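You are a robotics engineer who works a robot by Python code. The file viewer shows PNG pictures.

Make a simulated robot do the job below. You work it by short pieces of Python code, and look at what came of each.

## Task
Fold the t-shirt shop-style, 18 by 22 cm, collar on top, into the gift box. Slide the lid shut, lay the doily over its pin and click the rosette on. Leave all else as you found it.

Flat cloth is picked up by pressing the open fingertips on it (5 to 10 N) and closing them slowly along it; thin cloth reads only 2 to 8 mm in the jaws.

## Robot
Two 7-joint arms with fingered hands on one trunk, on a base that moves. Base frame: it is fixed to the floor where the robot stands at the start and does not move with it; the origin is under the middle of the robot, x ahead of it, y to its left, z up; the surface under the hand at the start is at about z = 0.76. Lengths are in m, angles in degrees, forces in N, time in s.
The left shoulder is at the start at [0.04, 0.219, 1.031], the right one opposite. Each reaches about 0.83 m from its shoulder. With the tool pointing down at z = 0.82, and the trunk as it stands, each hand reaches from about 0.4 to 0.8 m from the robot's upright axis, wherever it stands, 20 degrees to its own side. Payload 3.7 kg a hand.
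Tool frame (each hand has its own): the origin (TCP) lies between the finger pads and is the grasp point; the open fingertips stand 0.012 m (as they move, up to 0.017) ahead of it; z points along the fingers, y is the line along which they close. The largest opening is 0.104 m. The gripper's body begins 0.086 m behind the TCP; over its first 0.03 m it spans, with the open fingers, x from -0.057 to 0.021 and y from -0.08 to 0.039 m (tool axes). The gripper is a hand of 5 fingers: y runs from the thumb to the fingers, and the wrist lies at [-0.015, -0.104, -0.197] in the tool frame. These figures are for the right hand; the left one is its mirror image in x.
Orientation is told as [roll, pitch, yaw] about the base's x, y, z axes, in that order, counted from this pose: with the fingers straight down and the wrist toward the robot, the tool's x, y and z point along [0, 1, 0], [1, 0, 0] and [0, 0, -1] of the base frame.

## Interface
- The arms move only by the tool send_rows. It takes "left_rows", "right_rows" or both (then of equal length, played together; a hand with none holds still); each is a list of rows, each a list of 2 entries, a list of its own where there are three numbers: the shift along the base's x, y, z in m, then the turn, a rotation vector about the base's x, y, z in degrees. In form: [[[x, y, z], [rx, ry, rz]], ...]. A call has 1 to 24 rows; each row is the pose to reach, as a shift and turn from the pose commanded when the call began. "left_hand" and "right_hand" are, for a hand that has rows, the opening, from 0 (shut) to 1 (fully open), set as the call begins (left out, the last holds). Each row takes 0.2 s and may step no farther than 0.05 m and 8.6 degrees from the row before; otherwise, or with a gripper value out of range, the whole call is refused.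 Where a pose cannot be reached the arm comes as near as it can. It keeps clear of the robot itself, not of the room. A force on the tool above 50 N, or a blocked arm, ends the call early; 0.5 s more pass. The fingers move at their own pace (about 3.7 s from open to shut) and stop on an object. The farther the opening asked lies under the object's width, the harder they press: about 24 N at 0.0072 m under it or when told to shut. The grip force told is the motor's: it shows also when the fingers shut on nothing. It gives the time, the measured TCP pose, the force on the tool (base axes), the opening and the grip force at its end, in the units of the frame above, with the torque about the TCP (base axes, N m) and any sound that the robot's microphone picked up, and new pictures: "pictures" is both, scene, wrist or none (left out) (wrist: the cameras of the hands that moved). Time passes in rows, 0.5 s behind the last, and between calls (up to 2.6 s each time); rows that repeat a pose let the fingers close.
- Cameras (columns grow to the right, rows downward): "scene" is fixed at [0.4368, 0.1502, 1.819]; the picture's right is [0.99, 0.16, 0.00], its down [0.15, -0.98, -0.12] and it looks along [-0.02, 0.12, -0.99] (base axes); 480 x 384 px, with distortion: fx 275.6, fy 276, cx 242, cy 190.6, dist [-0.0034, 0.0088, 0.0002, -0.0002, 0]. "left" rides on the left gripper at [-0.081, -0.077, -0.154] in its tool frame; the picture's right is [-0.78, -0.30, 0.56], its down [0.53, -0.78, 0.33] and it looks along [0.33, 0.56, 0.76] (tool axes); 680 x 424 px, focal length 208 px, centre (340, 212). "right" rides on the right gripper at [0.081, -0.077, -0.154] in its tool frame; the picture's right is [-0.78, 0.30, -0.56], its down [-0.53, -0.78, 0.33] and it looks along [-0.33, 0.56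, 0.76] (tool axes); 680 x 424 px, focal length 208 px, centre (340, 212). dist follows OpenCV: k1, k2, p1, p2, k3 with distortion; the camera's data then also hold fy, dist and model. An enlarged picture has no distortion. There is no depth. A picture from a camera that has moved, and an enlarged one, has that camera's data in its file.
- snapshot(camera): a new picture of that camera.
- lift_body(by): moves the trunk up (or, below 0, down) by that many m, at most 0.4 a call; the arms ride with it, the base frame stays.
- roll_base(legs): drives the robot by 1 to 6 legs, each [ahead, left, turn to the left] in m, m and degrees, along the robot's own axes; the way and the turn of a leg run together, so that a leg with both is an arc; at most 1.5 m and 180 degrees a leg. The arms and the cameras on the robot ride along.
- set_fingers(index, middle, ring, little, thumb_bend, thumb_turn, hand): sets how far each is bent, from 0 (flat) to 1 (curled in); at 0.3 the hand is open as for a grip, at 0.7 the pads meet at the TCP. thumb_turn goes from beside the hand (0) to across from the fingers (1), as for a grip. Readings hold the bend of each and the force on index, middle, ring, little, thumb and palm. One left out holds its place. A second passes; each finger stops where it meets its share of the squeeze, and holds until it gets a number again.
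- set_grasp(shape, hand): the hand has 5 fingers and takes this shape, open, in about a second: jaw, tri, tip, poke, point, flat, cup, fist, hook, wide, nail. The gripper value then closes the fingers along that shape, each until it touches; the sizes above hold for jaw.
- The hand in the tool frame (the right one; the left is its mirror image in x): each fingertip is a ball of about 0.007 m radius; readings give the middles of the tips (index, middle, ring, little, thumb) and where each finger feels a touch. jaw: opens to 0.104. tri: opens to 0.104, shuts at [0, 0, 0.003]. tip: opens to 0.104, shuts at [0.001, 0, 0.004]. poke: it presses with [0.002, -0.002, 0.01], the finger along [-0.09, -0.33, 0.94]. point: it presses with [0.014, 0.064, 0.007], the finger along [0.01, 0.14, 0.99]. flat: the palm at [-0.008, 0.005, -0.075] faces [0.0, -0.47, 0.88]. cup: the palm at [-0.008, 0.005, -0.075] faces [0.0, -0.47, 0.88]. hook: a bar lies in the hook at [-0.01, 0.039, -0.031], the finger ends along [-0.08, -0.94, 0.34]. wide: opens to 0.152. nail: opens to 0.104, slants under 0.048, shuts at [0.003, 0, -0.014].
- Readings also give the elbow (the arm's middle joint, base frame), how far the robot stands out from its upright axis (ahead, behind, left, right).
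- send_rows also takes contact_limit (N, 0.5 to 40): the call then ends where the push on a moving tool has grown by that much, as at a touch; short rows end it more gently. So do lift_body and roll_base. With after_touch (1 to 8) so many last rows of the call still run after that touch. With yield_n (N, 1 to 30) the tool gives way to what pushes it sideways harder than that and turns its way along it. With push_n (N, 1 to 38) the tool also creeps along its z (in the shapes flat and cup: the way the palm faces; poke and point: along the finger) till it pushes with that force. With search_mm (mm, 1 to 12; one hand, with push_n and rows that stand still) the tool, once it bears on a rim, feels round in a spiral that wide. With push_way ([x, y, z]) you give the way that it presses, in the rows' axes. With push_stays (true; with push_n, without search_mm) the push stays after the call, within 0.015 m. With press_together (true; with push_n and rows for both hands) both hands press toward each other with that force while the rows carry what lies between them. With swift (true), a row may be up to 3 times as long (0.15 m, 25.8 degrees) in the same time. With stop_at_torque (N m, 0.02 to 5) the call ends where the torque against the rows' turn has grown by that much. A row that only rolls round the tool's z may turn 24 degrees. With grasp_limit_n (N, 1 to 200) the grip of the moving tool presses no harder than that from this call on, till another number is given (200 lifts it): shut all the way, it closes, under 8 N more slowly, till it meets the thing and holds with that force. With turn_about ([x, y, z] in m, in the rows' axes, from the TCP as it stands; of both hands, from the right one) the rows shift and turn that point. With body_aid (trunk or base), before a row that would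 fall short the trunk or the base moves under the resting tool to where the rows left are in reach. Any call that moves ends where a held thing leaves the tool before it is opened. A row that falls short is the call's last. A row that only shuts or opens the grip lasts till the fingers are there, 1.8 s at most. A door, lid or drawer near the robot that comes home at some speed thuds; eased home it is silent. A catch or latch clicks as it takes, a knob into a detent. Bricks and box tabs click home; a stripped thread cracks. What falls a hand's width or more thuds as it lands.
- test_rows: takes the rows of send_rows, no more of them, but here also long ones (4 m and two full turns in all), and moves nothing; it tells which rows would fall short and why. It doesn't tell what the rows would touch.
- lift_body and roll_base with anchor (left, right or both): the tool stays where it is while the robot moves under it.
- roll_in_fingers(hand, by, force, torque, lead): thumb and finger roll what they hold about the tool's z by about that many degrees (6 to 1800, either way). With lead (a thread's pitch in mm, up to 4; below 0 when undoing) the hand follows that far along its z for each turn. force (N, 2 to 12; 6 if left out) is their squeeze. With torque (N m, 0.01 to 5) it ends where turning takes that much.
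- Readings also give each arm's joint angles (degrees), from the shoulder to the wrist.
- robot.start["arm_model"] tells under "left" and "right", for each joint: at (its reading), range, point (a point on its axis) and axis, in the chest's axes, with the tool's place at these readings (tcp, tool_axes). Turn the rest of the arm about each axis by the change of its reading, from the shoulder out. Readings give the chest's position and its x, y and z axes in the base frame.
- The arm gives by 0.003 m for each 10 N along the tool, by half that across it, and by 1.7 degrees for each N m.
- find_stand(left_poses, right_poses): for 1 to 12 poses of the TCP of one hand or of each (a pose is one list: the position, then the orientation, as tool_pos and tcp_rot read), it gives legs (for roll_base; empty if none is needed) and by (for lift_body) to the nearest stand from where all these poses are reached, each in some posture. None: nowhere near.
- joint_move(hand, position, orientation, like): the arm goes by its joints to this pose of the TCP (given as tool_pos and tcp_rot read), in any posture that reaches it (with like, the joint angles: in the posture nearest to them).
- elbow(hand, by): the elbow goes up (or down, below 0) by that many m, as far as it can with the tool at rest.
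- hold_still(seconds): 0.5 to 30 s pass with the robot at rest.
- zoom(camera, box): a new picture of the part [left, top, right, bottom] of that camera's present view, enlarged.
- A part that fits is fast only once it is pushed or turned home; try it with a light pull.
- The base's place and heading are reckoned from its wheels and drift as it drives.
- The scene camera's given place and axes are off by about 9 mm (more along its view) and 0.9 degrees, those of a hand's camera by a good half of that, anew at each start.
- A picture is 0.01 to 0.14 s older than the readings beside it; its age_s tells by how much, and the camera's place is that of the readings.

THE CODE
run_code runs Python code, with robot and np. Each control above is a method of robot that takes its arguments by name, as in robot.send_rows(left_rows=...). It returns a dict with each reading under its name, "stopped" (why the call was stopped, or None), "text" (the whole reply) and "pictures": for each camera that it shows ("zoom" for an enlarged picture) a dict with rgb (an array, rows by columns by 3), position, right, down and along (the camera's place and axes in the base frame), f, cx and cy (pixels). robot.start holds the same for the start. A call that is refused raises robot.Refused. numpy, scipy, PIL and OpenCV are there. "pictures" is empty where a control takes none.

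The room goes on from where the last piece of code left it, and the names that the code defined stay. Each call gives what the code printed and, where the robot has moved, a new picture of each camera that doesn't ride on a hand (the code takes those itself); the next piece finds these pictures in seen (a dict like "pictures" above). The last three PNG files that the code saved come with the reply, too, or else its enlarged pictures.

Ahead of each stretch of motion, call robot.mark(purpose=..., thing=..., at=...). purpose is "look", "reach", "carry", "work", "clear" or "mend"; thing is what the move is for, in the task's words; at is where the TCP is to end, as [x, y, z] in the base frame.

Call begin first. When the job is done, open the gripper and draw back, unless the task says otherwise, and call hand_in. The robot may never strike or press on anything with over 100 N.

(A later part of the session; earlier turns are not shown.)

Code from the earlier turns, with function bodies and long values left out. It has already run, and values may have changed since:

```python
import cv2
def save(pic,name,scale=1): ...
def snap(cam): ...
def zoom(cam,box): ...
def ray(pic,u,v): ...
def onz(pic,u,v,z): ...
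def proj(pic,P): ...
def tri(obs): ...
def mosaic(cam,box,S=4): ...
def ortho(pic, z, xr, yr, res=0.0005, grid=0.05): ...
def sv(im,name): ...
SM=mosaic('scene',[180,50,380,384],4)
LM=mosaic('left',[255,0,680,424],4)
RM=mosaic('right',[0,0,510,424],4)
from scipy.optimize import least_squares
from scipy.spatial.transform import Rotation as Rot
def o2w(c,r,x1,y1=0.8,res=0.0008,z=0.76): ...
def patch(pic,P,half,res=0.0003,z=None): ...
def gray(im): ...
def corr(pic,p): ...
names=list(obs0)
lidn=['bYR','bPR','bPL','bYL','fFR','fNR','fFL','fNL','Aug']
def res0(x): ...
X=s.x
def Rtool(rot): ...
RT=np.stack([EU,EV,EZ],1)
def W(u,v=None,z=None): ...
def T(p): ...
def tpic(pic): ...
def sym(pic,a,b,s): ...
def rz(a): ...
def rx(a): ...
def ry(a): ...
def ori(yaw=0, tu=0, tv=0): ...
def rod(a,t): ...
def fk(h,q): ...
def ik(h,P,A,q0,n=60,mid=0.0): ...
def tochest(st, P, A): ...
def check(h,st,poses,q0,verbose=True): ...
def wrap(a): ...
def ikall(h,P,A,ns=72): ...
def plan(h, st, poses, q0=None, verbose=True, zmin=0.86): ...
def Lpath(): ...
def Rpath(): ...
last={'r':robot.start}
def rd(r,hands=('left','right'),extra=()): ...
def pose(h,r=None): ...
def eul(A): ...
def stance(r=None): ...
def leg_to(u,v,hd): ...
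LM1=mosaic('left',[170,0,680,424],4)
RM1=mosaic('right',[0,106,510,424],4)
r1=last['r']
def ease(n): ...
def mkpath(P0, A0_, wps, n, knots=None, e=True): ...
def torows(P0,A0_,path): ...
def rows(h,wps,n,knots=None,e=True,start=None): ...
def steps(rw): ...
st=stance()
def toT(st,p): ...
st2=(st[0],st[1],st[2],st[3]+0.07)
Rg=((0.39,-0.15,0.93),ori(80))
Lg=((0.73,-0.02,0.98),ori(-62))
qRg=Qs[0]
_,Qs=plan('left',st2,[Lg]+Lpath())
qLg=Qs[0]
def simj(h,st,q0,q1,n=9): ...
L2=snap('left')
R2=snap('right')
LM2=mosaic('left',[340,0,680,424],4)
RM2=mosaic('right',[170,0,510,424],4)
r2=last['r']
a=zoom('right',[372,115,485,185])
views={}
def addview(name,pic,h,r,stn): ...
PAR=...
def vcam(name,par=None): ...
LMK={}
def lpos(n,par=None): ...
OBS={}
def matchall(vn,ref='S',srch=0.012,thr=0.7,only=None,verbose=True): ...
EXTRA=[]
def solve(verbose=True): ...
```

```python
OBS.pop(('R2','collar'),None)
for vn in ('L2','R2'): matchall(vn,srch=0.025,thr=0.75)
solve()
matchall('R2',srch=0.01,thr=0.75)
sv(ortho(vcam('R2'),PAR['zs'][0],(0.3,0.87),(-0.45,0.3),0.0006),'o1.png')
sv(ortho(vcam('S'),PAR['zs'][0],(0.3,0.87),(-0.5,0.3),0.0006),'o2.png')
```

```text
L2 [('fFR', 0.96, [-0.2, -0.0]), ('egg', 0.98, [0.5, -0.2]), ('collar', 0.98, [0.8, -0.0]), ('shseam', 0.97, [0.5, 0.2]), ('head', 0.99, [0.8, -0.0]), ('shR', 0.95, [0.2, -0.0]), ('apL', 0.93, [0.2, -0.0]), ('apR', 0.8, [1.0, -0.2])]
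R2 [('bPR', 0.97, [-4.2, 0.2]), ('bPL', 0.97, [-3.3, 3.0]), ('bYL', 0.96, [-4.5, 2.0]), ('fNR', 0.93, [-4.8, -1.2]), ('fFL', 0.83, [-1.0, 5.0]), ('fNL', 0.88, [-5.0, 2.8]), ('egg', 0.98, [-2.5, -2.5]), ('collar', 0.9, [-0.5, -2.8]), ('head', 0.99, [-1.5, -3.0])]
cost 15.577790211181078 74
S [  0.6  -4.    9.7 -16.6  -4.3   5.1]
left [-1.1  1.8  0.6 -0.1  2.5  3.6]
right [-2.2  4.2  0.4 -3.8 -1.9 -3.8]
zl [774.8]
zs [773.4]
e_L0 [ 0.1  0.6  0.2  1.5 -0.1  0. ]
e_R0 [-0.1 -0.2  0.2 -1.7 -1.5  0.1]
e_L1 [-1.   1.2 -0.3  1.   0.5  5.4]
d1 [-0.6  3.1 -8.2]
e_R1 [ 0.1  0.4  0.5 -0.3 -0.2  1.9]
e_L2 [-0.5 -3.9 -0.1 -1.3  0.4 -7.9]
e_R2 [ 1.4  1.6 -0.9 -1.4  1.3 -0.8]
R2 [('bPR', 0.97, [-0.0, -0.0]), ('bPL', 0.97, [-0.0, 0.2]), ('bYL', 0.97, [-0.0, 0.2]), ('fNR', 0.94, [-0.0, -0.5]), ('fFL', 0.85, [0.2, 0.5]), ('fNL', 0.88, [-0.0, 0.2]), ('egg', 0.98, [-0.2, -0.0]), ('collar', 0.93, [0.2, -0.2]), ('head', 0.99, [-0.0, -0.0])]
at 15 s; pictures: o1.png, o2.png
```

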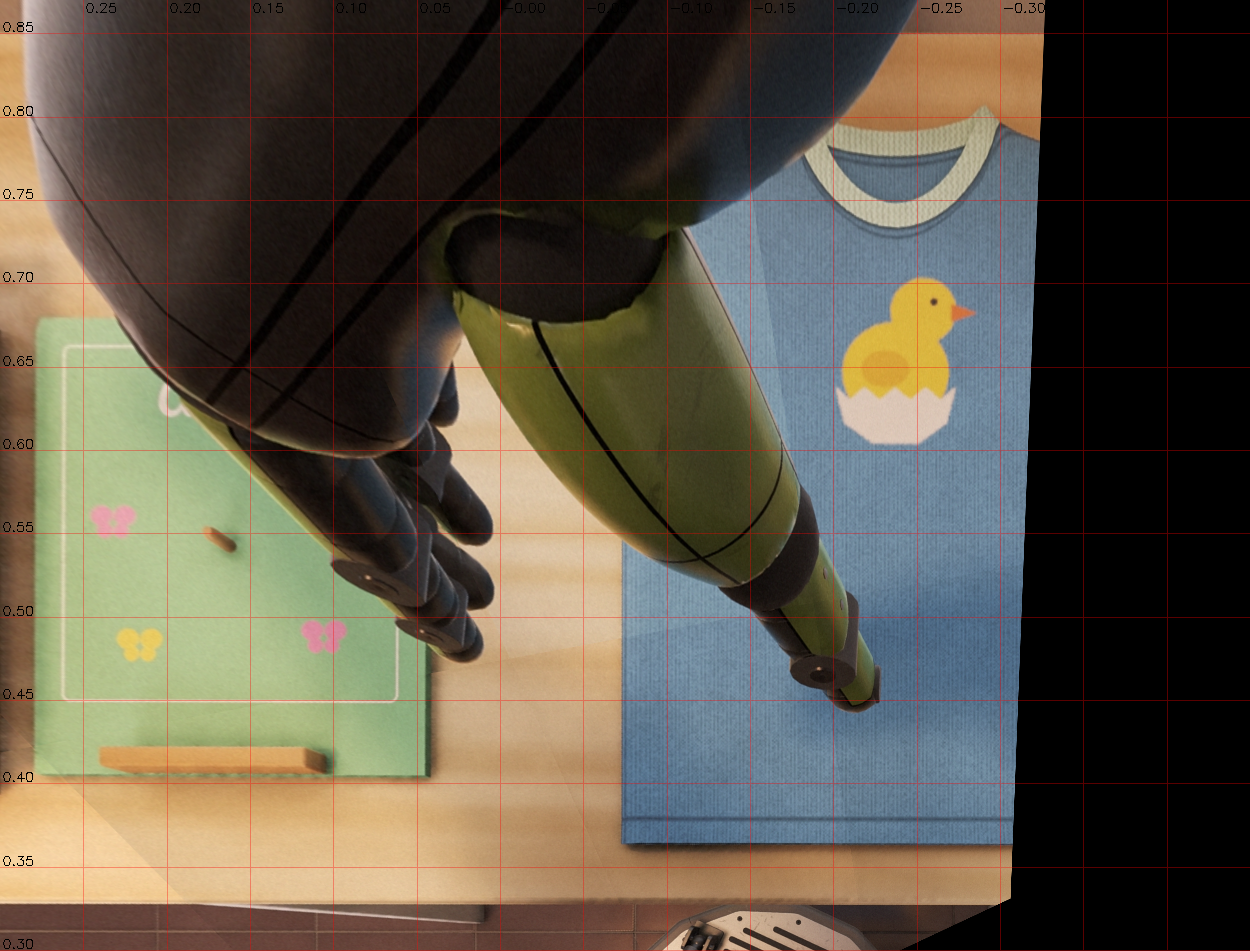

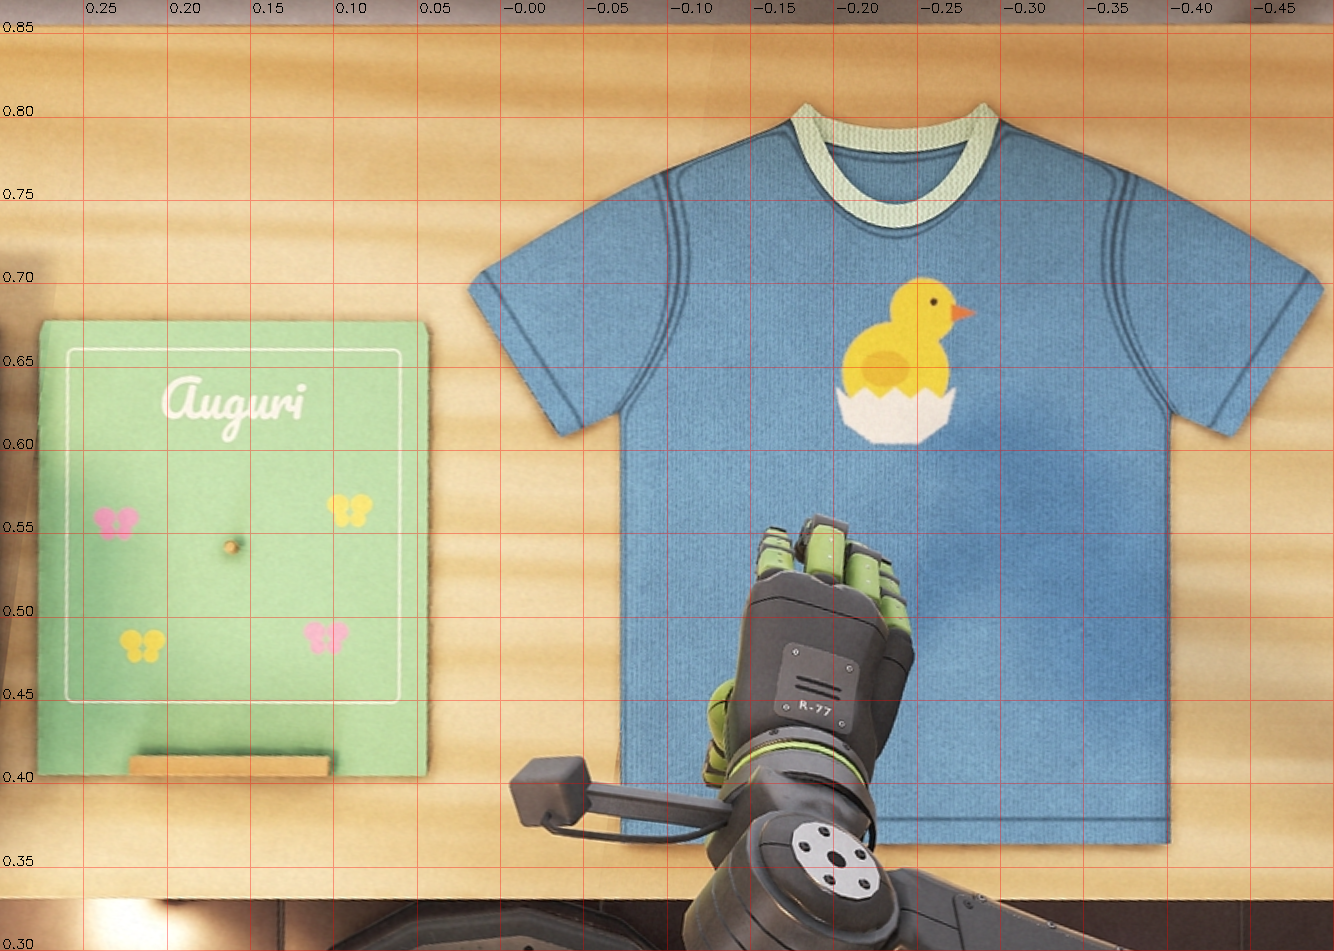

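```python
robot.mark(purpose='reach',thing='t-shirt, ends of the left fold line',at=W(0.767,-0.141,0.78).tolist())
lr=rows('left',[((0.76,-0.115,0.88),ori(-76)),((0.767,-0.141,0.808),ori(-80))],12)
rr=rows('right',[((0.384,-0.149,0.808),ori(85))],12)
print(steps(lr),steps(rr)); print(robot.test_rows(left_rows=lr,right_rows=rr)['text'].split('\n')[0])
r=rd(robot.send_rows(left_rows=lr,right_rows=rr,left_hand=0.45,right_hand=0.45),extra=('fingertips','bend'))
L3=snap('left');R3=snap('right'); save(L3,'L1.png',2);save(R3,'R1.png',2)
```

```text
(np.float64(0.022), np.float64(2.2)) (np.float64(0.013), np.float64(0.5))
every row is in reach
t 17.6 stopped None
  left uvz [ 0.7669 -0.1411  0.8079] rot [-0.1, 0.1, -63.2] F [-0.1  0.2  0.1] M [-0.02 -0.01  0.01] w 0.0467 g 0.0 ff [0.1, 0.0, 0.0, 0.0, 0.1, 0.1]
     q [74.2, 40.4, -79.1, 66.0, 100.8, -54.7, -38.4] el [0.558 0.174 1.034]
     fingertips [[-0.006, 0.0306, 0.0035], [0.0114, 0.0312, 0.0032], [0.0264, 0.0307, -0.0001], [0.0429, 0.0336, -0.0124], [-0.0004, -0.0327, 0.0031]]
     bend [0.52, 0.52, 0.52, 0.51, 0.51, 1.0]
  right uvz [ 0.3846 -0.1487  0.8083] rot [0.2, 0.1, 102.1] F [0.  0.1 0.1] M [-0.02  0.01  0.01] w 0.0465 g 0.0 ff [0.1, 0.0, 0.1, 0.1, 0.0, 0.0]
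     q [70.8, 26.5, -89.6, 121.6, 82.1, -56.6, -18.3] el [ 0.27  -0.523  1.003]
     fingertips [[0.0064, 0.0295, 0.0043], [-0.0113, 0.0303, 0.0049], [-0.0271, 0.031, -0.0005], [-0.0429, 0.0342, -0.0127], [0.0004, -0.0315, 0.0028]]
     bend [0.52, 0.52, 0.52, 0.51, 0.52, 1.0]
  > left joints allow a turn about the tool's z of: [40.0, -160.0]
  > right joints allow a turn about the tool's z of: [90.0, -180.0]
at 18 s; pictures: scene, L1.png, R1.png
```

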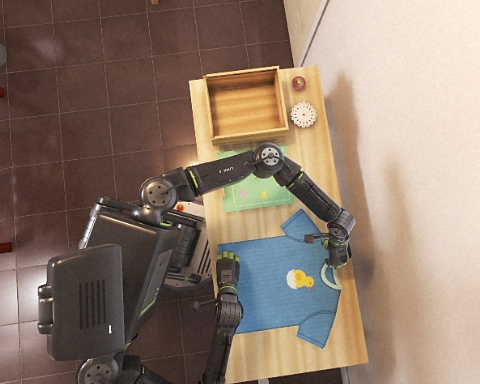

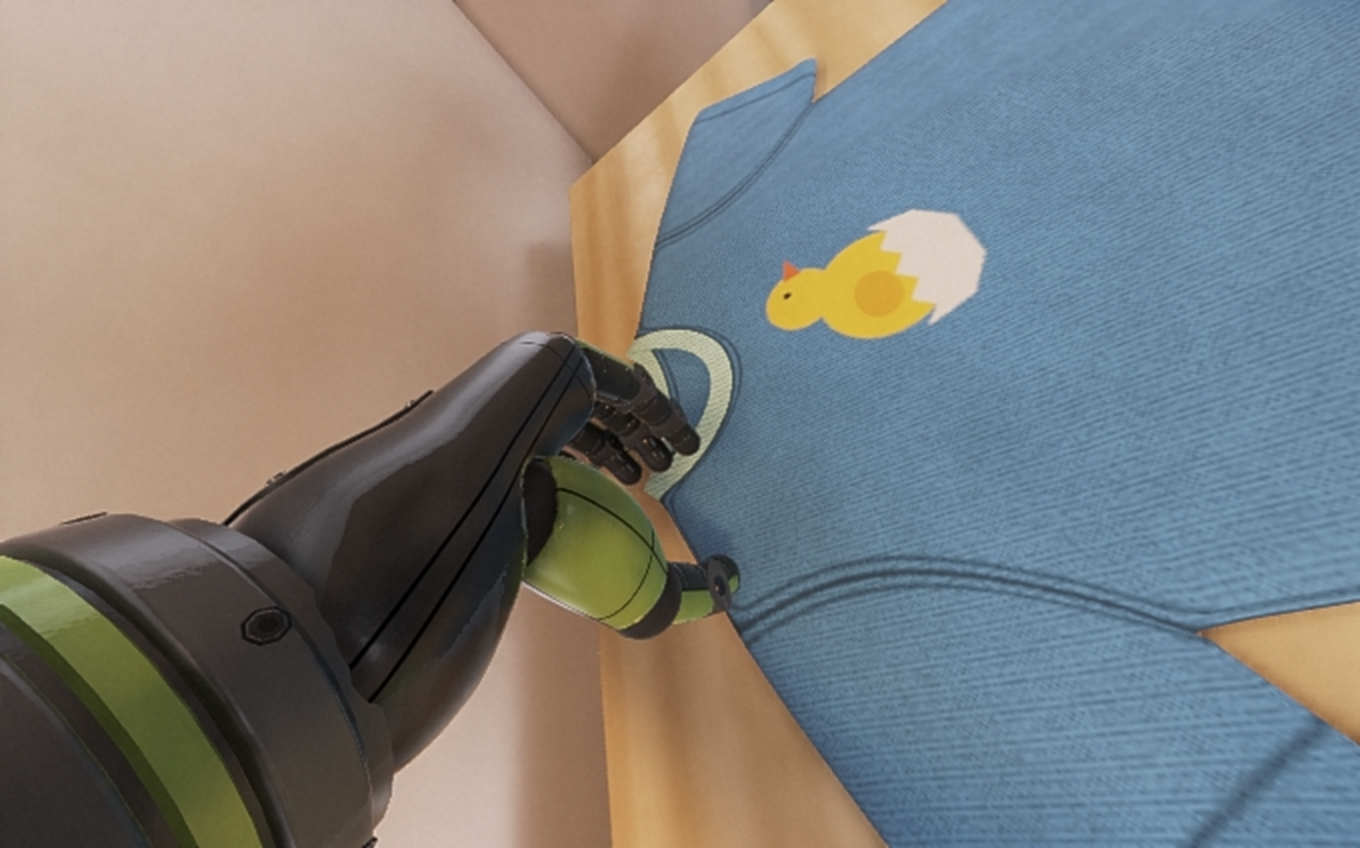

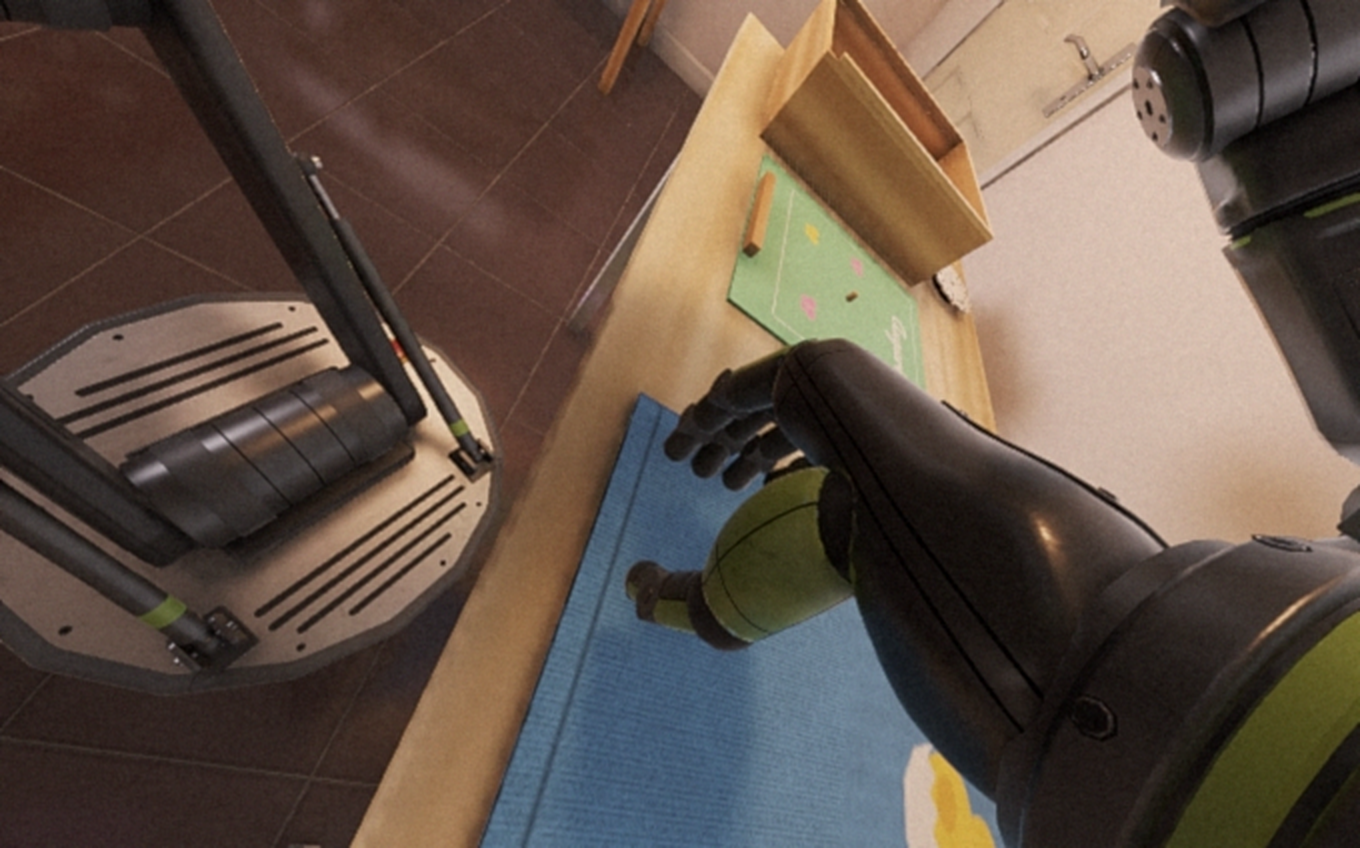

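```python
r3=last['r']
LM3=mosaic('left',[255,0,680,424],3); RM3=mosaic('right',[170,0,510,424],4); SM1=mosaic('scene',[190,55,350,183],6)
addview('L3',LM3,'left',r3,1);addview('R3',RM3,'right',r3,1)
for vn in ('L3','R3'): matchall(vn,srch=0.015,thr=0.78)
solve()
def true_pose(vn):
    V=views[vn]; P,A=V['pose']; e=PAR['e_%s'%V.get('eid',vn)]; P=P+e[:3]; A=Rot.from_rotvec(e[3:]).as_matrix()@A
    d=PAR.get('d%d'%V['stn'])
    if d is not None:
        R=rod([0,0,1],d[2]); c=np.array([V['st'][0],V['st'][1],0]); P=c+R@(P-c)+[d[0],d[1],0]; A=R@A
    return P,A
ims=[]
for vn,h in(('L3','left'),('R3','right')):
    P,A=true_pose(vn); print(vn,P)
    xr=(P[0]-0.08,P[0]+0.08); yr=(P[1]-0.1,P[1]+0.1)
    im=ortho(vcam(vn),PAR['zs'][0],xr,yr,0.0003)
    for tp in r3[h+'_fingertips']:
        q=P+A@tp; cv2.circle(im,(int((yr[1]-q[1])/0.0003),int((xr[1]-q[0])/0.0003)),20,(255,255,0),2)
    ims.append(im[:530,:660])
sv(np.hstack(ims),'o1.png')
```

```text
L3 [('egg', 0.95, [4.0, 8.8]), ('collar', 0.98, [1.5, 9.5]), ('head', 0.96, [2.5, 10.2]), ('shR', 0.9, [-0.0, 13.8]), ('apL', 0.91, [2.8, 5.5])]
R3 [('bPR', 0.97, [-0.5, -2.5]), ('bPL', 0.96, [-0.0, -2.0]), ('bYL', 0.96, [-0.2, -2.3]), ('fNR', 0.9, [-0.8, -3.0]), ('fNL', 0.86, [-0.2, -2.3]), ('Aug', 0.94, [-0.0, -2.0]), ('egg', 0.94, [-1.0, -2.3])]
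cost 21.020255547655093 86
S [  1.   -4.5  12.5 -16.4  -5.7   4.7]
left [-0.2  3.2  0.2 -0.3  3.5  4.1]
right [-2.4  5.8  0.9 -3.1 -1.  -4.3]
zl [772.5]
zs [770.8]
e_L0 [-0.3  1.  -0.3  1.7  0.5  0.3]
e_R0 [ 0.1 -0.4  0.1 -1.9 -1.7 -0.5]
e_L1 [-1.5  2.9 -1.   1.3  0.9  6.7]
d1 [-0.1  1.8 -9.4]
e_R1 [ 0.6  1.1  0.3  0.2 -0.5  2.6]
e_L2 [-0.2 -2.  -0.9 -0.2  0.3 -6.7]
e_R2 [ 1.5  0.5 -0.9 -1.5  0.5 -1.1]
e_L3 [-1.1 -3.9  2.2 -1.9  0.3 -1.4]
e_R3 [ 0.6  0.8 -0.  -0.6  0.8  0.4]
L3 [ 0.765  -0.1491  0.8101]
R3 [ 0.3845 -0.1485  0.8083]
at 18 s; pictures: o1.png
```

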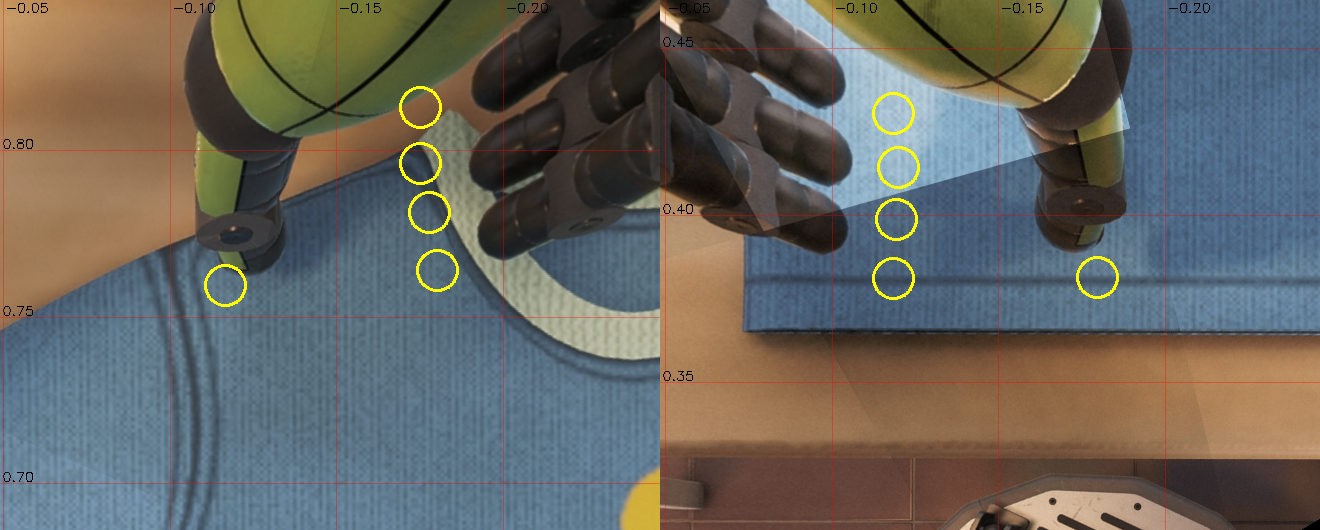

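```python
robot.mark(purpose='reach',thing='t-shirt, press the fingertips on the cloth',at=W(0.767,-0.141,0.775).tolist())
dn=[[[0,0,-0.005*(i+1)],[0,0,0]] for i in range(9)]
r=rd(robot.send_rows(left_rows=dn,right_rows=dn,contact_limit=3))
still=lambda n:[[[0,0,0],[0,0,0]]]*n
r=rd(robot.send_rows(left_rows=still(4),right_rows=still(4),push_n=7),extra=('fingertips',))
```

```text
t 19.8 stopped stopped in row 8 (right hand): the force on the tool changed by as much as was asked; the commanded pose now lies on the row's line, as far along as the tool got
  left uvz [ 0.7666 -0.1416  0.7745] rot [0.0, 0.1, -63.2] F [-0.1 -0.2  1.1] M [ 0.02 -0.04  0.01] w 0.0467 g 0.1 ff [0.1, 0.1, 0.0, 0.0, 0.0, 0.0]
     q [71.3, 39.0, -80.3, 63.1, 101.8, -51.3, -41.6] el [0.556 0.167 1.021]
  right uvz [ 0.3843 -0.149   0.776 ] rot [0.2, 0.0, 102.0] F [ 0.1 -0.2  2. ] M [0.06 0.   0.02] w 0.0462 g 0.1 ff [0.0, 0.1, 0.0, 0.0, 0.1, 0.0]
     q [67.0, 26.5, -92.0, 119.1, 78.5, -54.2, -21.0] el [ 0.263 -0.519  0.986]
  > left joints allow a turn about the tool's z of: [30.0, -160.0]
  > right joints allow a turn about the tool's z of: [100.0, -180.0]
  > stopped in row 8 (right hand): the force on the tool changed by as much as was asked; the commanded pose now lies on the row's line, as far along as the tool got
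t 21.1 stopped None
  left uvz [ 0.7671 -0.1421  0.7729] rot [0.0, -0.1, -63.2] F [-1.5  1.1  6.9] M [-0.01 -0.01  0.  ] w 0.0474 g 0.0 ff [0.0, 0.1, 0.0, 0.0, 0.0, 0.0]
     q [71.0, 38.6, -80.0, 62.4, 101.9, -51.2, -42.1] el [0.556 0.166 1.019]
     fingertips [[-0.006, 0.0306, 0.0035], [0.0111, 0.0305, 0.0024], [0.0264, 0.0307, -0.0001], [0.0429, 0.0336, -0.0124], [-0.0004, -0.0327, 0.0031]]
  right uvz [ 0.3842 -0.1488  0.7751] rot [0.0, -0.2, 102.0] F [ 0.4 -1.6  6.6] M [ 0.1  -0.03 -0.01] w 0.0469 g 0.1 ff [0.1, 0.0, 0.0, 0.0, 0.0, 0.0]
     q [66.8, 26.5, -92.0, 118.8, 78.5, -54.0, -21.2] el [ 0.263 -0.519  0.985]
     fingertips [[0.0064, 0.0295, 0.0043], [-0.0113, 0.0303, 0.0049], [-0.0271, 0.031, -0.0005], [-0.0429, 0.0342, -0.0127], [0.0004, -0.0315, 0.0028]]
  > left joints allow a turn about the tool's z of: [30.0, -160.0]
  > right joints allow a turn about the tool's z of: [100.0, -180.0]
at 21 s; pictures: scene
```

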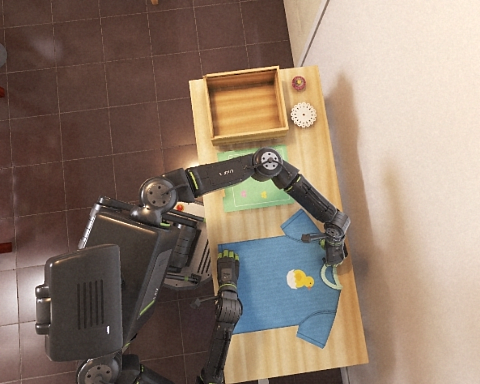

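```python
robot.mark(purpose='work',thing='t-shirt, pinch up the fold line',at=W(0.767,-0.142,0.773).tolist())
r=rd(robot.send_rows(left_rows=still(9),right_rows=still(9),left_hand=0,right_hand=0,push_n=7),extra=('fingertips',))
a=zoom('left',[270,190,450,330]); save(a,'za.png',2)
b=zoom('right',[240,190,420,330]); save(b,'zb.png',2)
c=zoom('scene',[200,200,360,350]); save(c,'zc.png',2.5)
```

```text
t 25.8 stopped None
  left uvz [ 0.7676 -0.1423  0.7741] rot [0.1, -0.1, -63.1] F [-0.1  0.1  6.2] M [-0.01 -0.03  0.03] w 0.0 g 23.7 ff [0.0, 0.0, 0.0, 0.0, 0.0, 0.0]
     q [71.1, 38.6, -80.1, 62.5, 101.8, -51.2, -42.0] el [0.556 0.166 1.02 ]
     fingertips [[-0.007, 0.005, 0.0054], [0.0111, 0.0053, 0.0041], [0.0276, 0.0001, 0.0009], [0.0423, 0.0025, -0.0134], [-0.001, -0.0101, 0.0047]]
  right uvz [ 0.3848 -0.1487  0.7754] rot [0.0, 0.0, 102.0] F [ 0.2 -2.1  9.7] M [-0.06  0.01  0.01] w 0.0 g 24.8 ff [0.1, 0.0, 0.0, 0.0, 0.1, 0.0]
     q [66.9, 26.4, -92.0, 118.8, 78.4, -54.2, -21.1] el [ 0.263 -0.518  0.985]
     fingertips [[0.0086, 0.0042, 0.0038], [-0.0125, 0.0044, 0.0036], [-0.0282, -0.0002, 0.0003], [-0.0425, 0.0008, -0.0129], [-0.0003, -0.0099, 0.004]]
  > left joints allow a turn about the tool's z of: [30.0, -160.0]
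  > right joints allow a turn about the tool's z of: [100.0, -180.0]
at 26 s; pictures: scene, za.png, zb.png, zc.png
```

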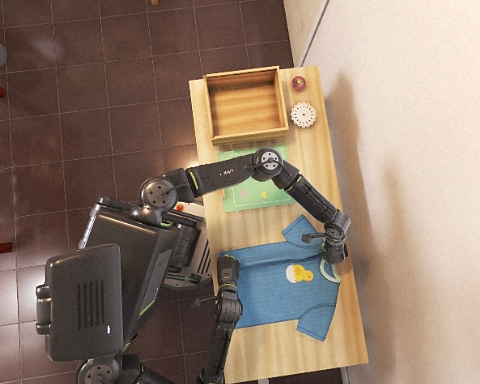

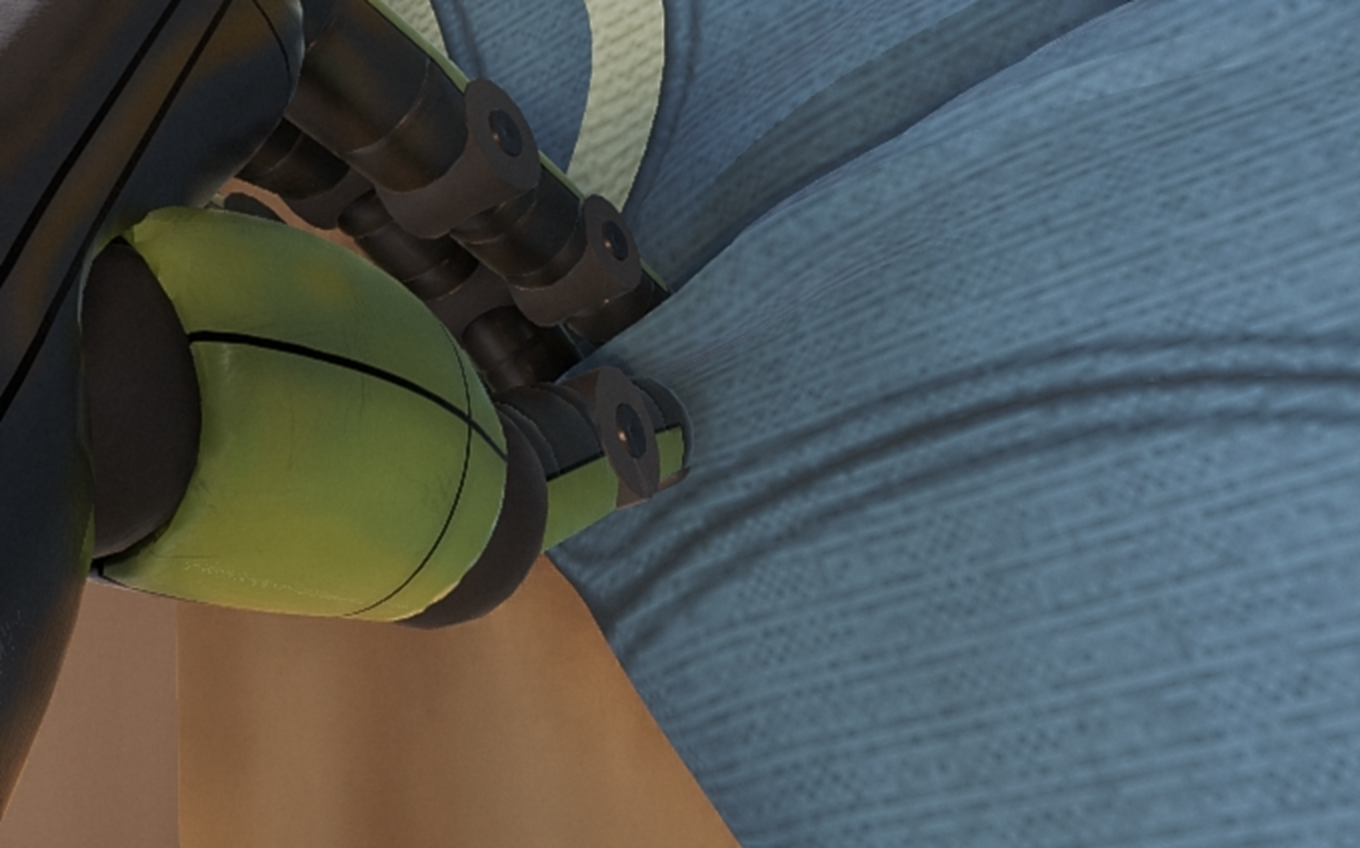

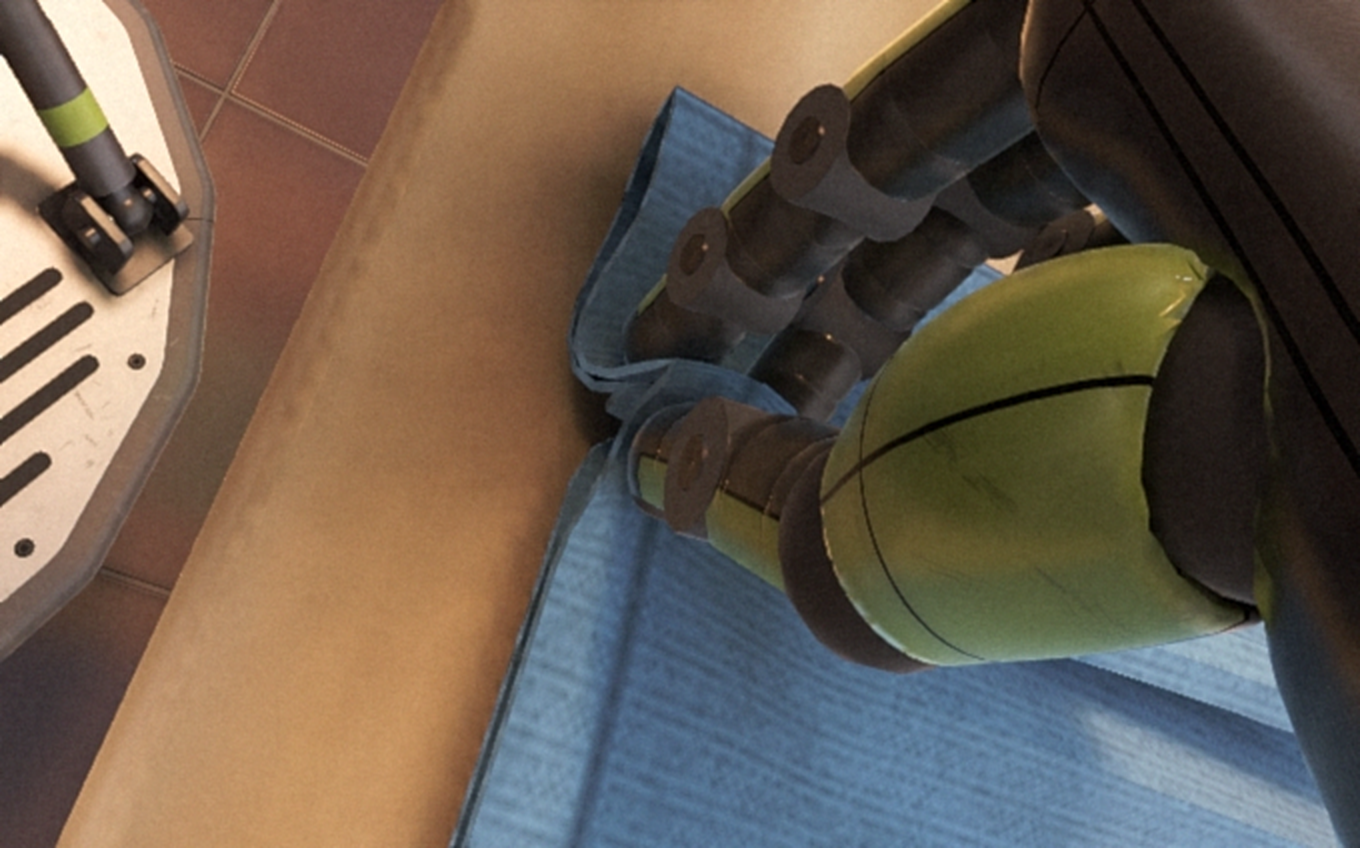

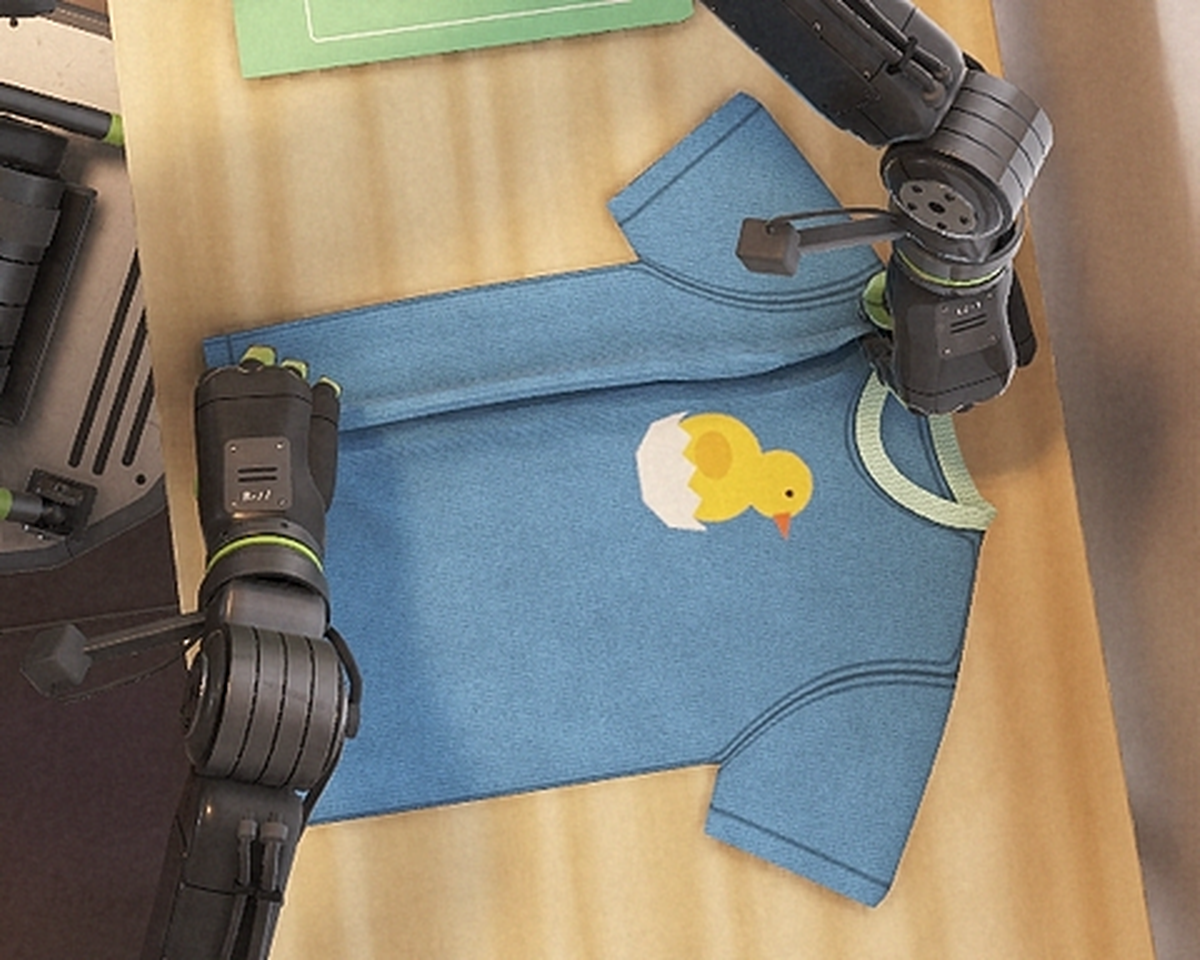

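```python
PL0,AL0=pose('left');PR0,AR0=pose('right')
def both(dv,dz,tl=0,tr=0,ten=0.003):
    return (PL0+[ten,dv,dz],rx(-tl)@AL0),(PR0+[-ten,dv,dz],rx(-tr)@AR0)
def go2(wl,n,knots=None,e=True,test=True,**kw):
    lr=rows('left',[w[0] for w in wl],n,knots,e); rr=rows('right',[w[1] for w in wl],n,knots,e)
    print(steps(lr),steps(rr))
    if test:
        t=robot.test_rows(left_rows=lr,right_rows=rr)['text']
        if 'every row is in reach' not in t: print(t); return None
    return rd(robot.send_rows(left_rows=lr,right_rows=rr,**kw))
robot.mark(purpose='work',thing='t-shirt, lift the left fold line',at=W(PL0+[0,0.08,0.385]).tolist())
r=go2([both(0,0.04,ten=0.002),both(0.01,0.13,5,-3)],10,knots=[0,0.35,1])
save(snap('left'),'L1.png',2);save(snap('right'),'R1.png',2)
c=zoom('scene',[200,200,360,350]); save(c,'zc.png',2.5)
```

```text
(np.float64(0.017), np.float64(1.1)) (np.float64(0.017), np.float64(0.7))
t 28.9 stopped None
  left uvz [ 0.77   -0.1316  0.8997] rot [-1.2, -4.9, -63.1] F [-1.1 -0.1 -0.1] M [ 0.   -0.02  0.02] w 0.0 g 23.9 ff [0.0, 0.0, 0.1, 0.0, 0.0, 0.0]
     q [80.6, 45.0, -75.7, 69.9, 105.9, -60.3, -37.0] el [0.556 0.196 1.067]
  right uvz [ 0.3806 -0.1385  0.9017] rot [0.4, -3.0, 102.1] F [ 0.8  0.2 -0.3] M [-0.01 -0.03  0.  ] w 0.0 g 23.6 ff [0.0, 0.0, 0.0, 0.0, 0.0, 0.0]
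     q [77.9, 25.7, -79.5, 125.3, 92.9, -61.5, -13.3] el [ 0.282 -0.524  1.043]
  > left joints allow a turn about the tool's z of: [50.0, -180.0]
  > right joints allow a turn about the tool's z of: [150.0, -180.0]
at 29 s; pictures: scene, L1.png, R1.png, zc.png
```

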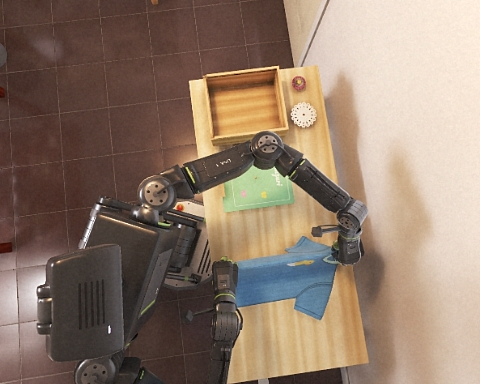

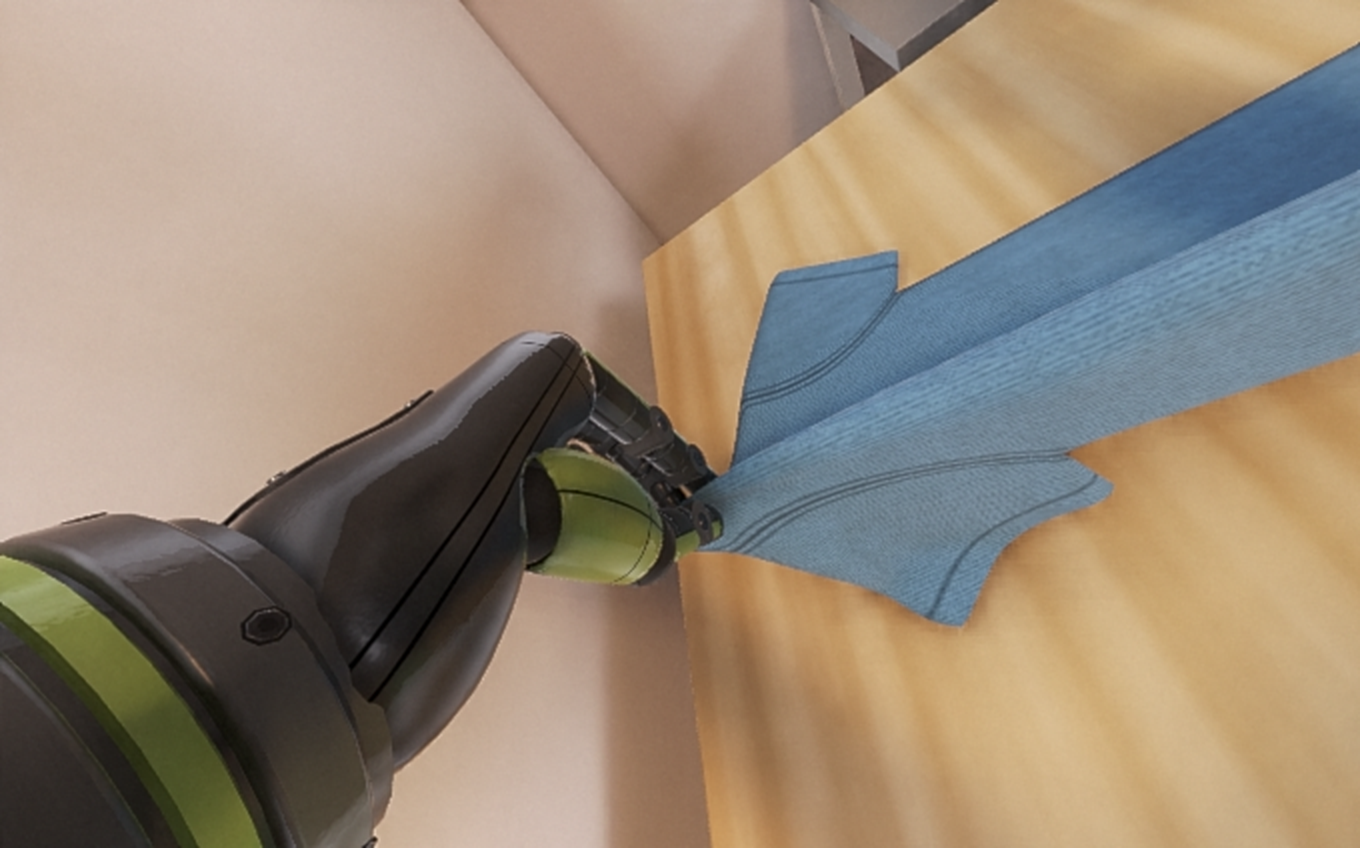

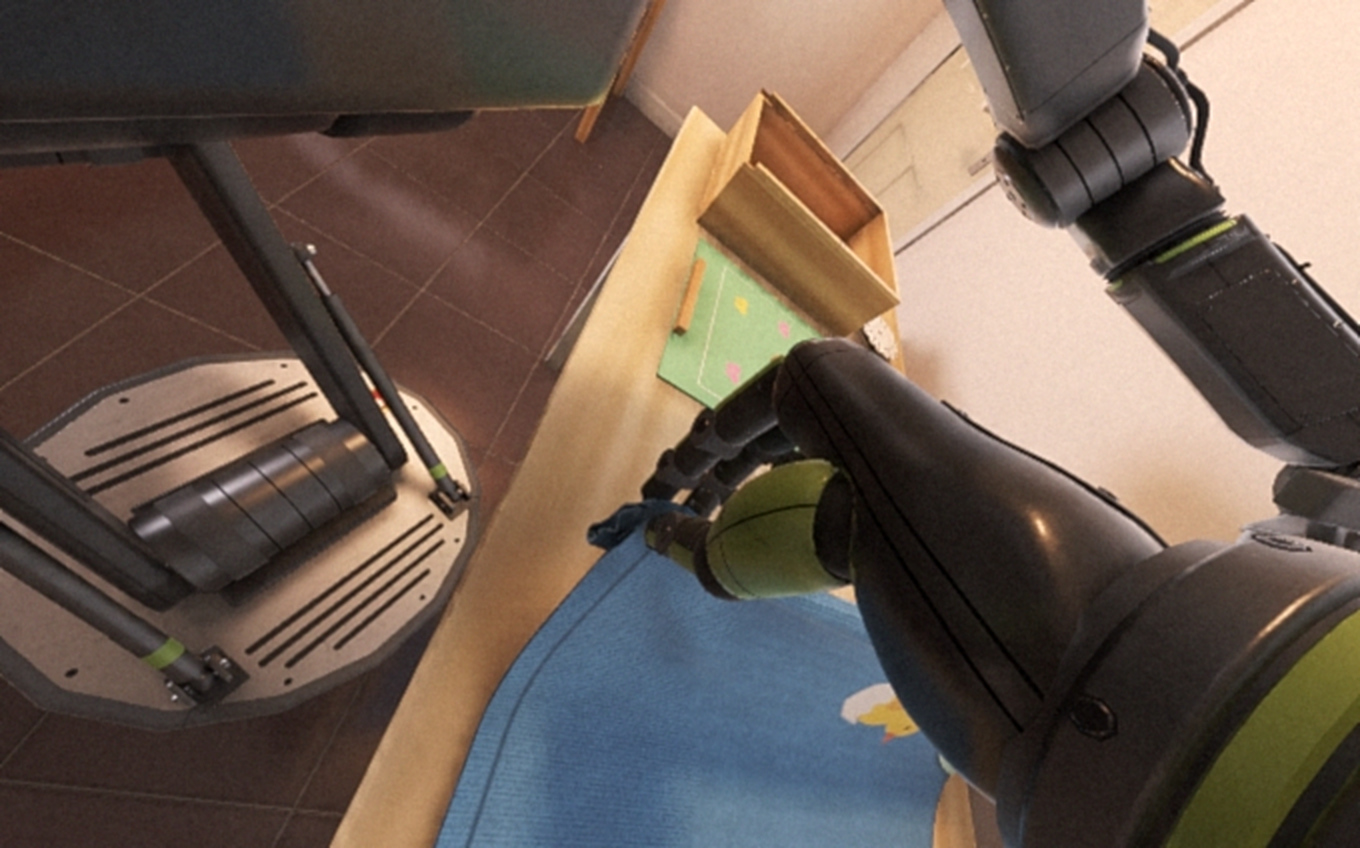

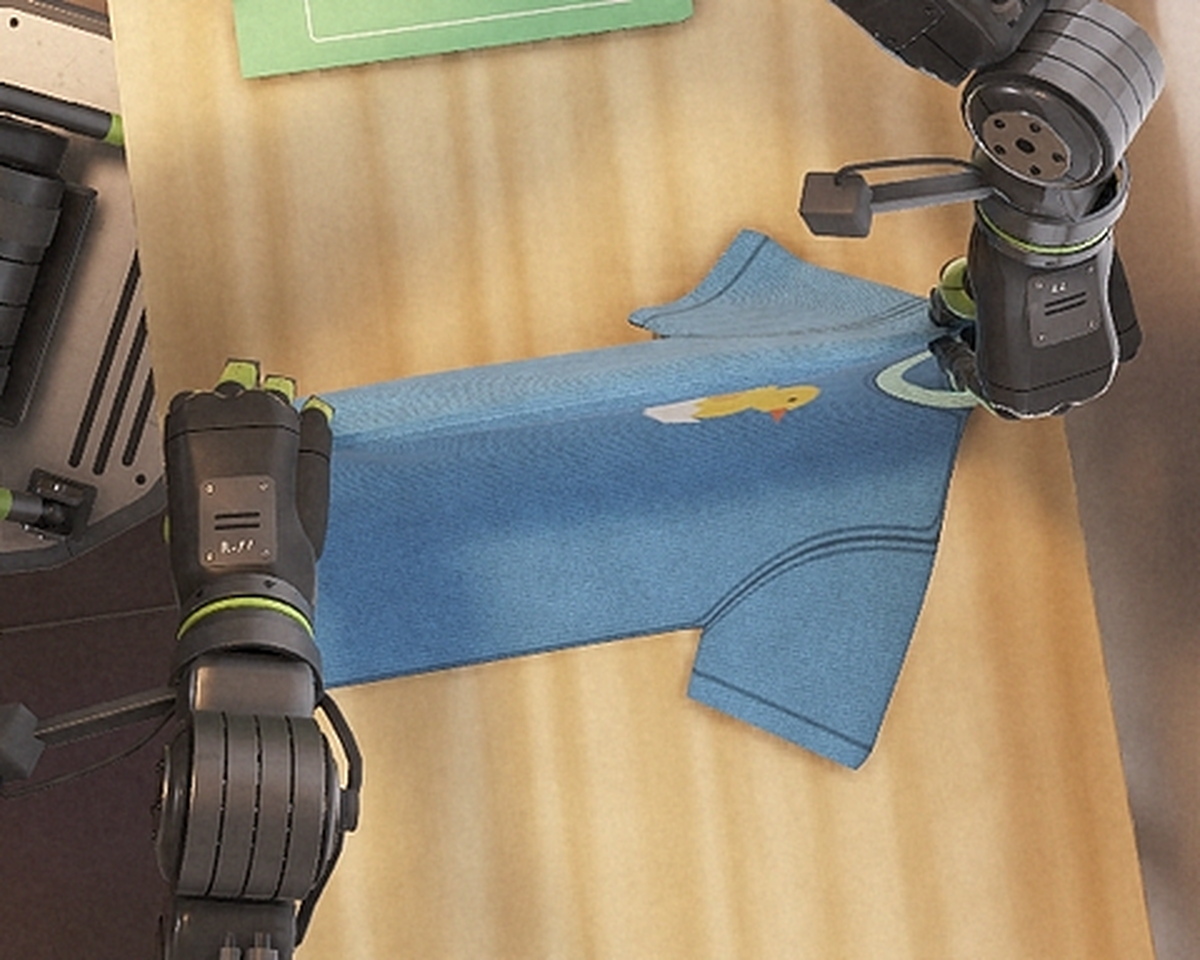

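```python
r=go2([both(0.035,0.25,12,-6,ten=0.004),both(0.085,0.365,18,-8,ten=0.004)],14)
save(snap('left'),'L1.png',2);save(snap('right'),'R1.png',2)
c=zoom('scene',[200,180,360,330]); save(c,'zc.png',2.5)
```

```text
(np.float64(0.022), np.float64(1.2)) (np.float64(0.022), np.float64(0.5))
t 32.4 stopped None
  left uvz [ 0.7714 -0.0572  1.1391] rot [-3.3, -18.0, -62.5] F [-1.4 -0.1 -0.5] M [-0.   -0.04  0.04] w 0.0 g 24.3 ff [0.1, 0.0, 0.1, 0.0, 0.1, 0.0]
     q [100.1, 50.6, -65.5, 61.1, 118.0, -80.5, -37.2] el [0.544 0.227 1.147]
  right uvz [ 0.3812 -0.0636  1.1409] rot [0.7, -7.9, 102.1] F [ 0.7 -0.  -0.5] M [ 0.04 -0.04 -0.01] w 0.0 g 23.8 ff [0.0, 0.0, 0.1, 0.1, 0.1, 0.0]
     q [104.3, 9.3, -59.7, 106.9, 117.8, -70.6, -2.4] el [ 0.332 -0.453  1.189]
  > left joints allow a turn about the tool's z of: [30.0, -170.0]
  > right joints allow a turn about the tool's z of: [70.0, -110.0]
at 33 s; pictures: scene, L1.png, R1.png, zc.png
```

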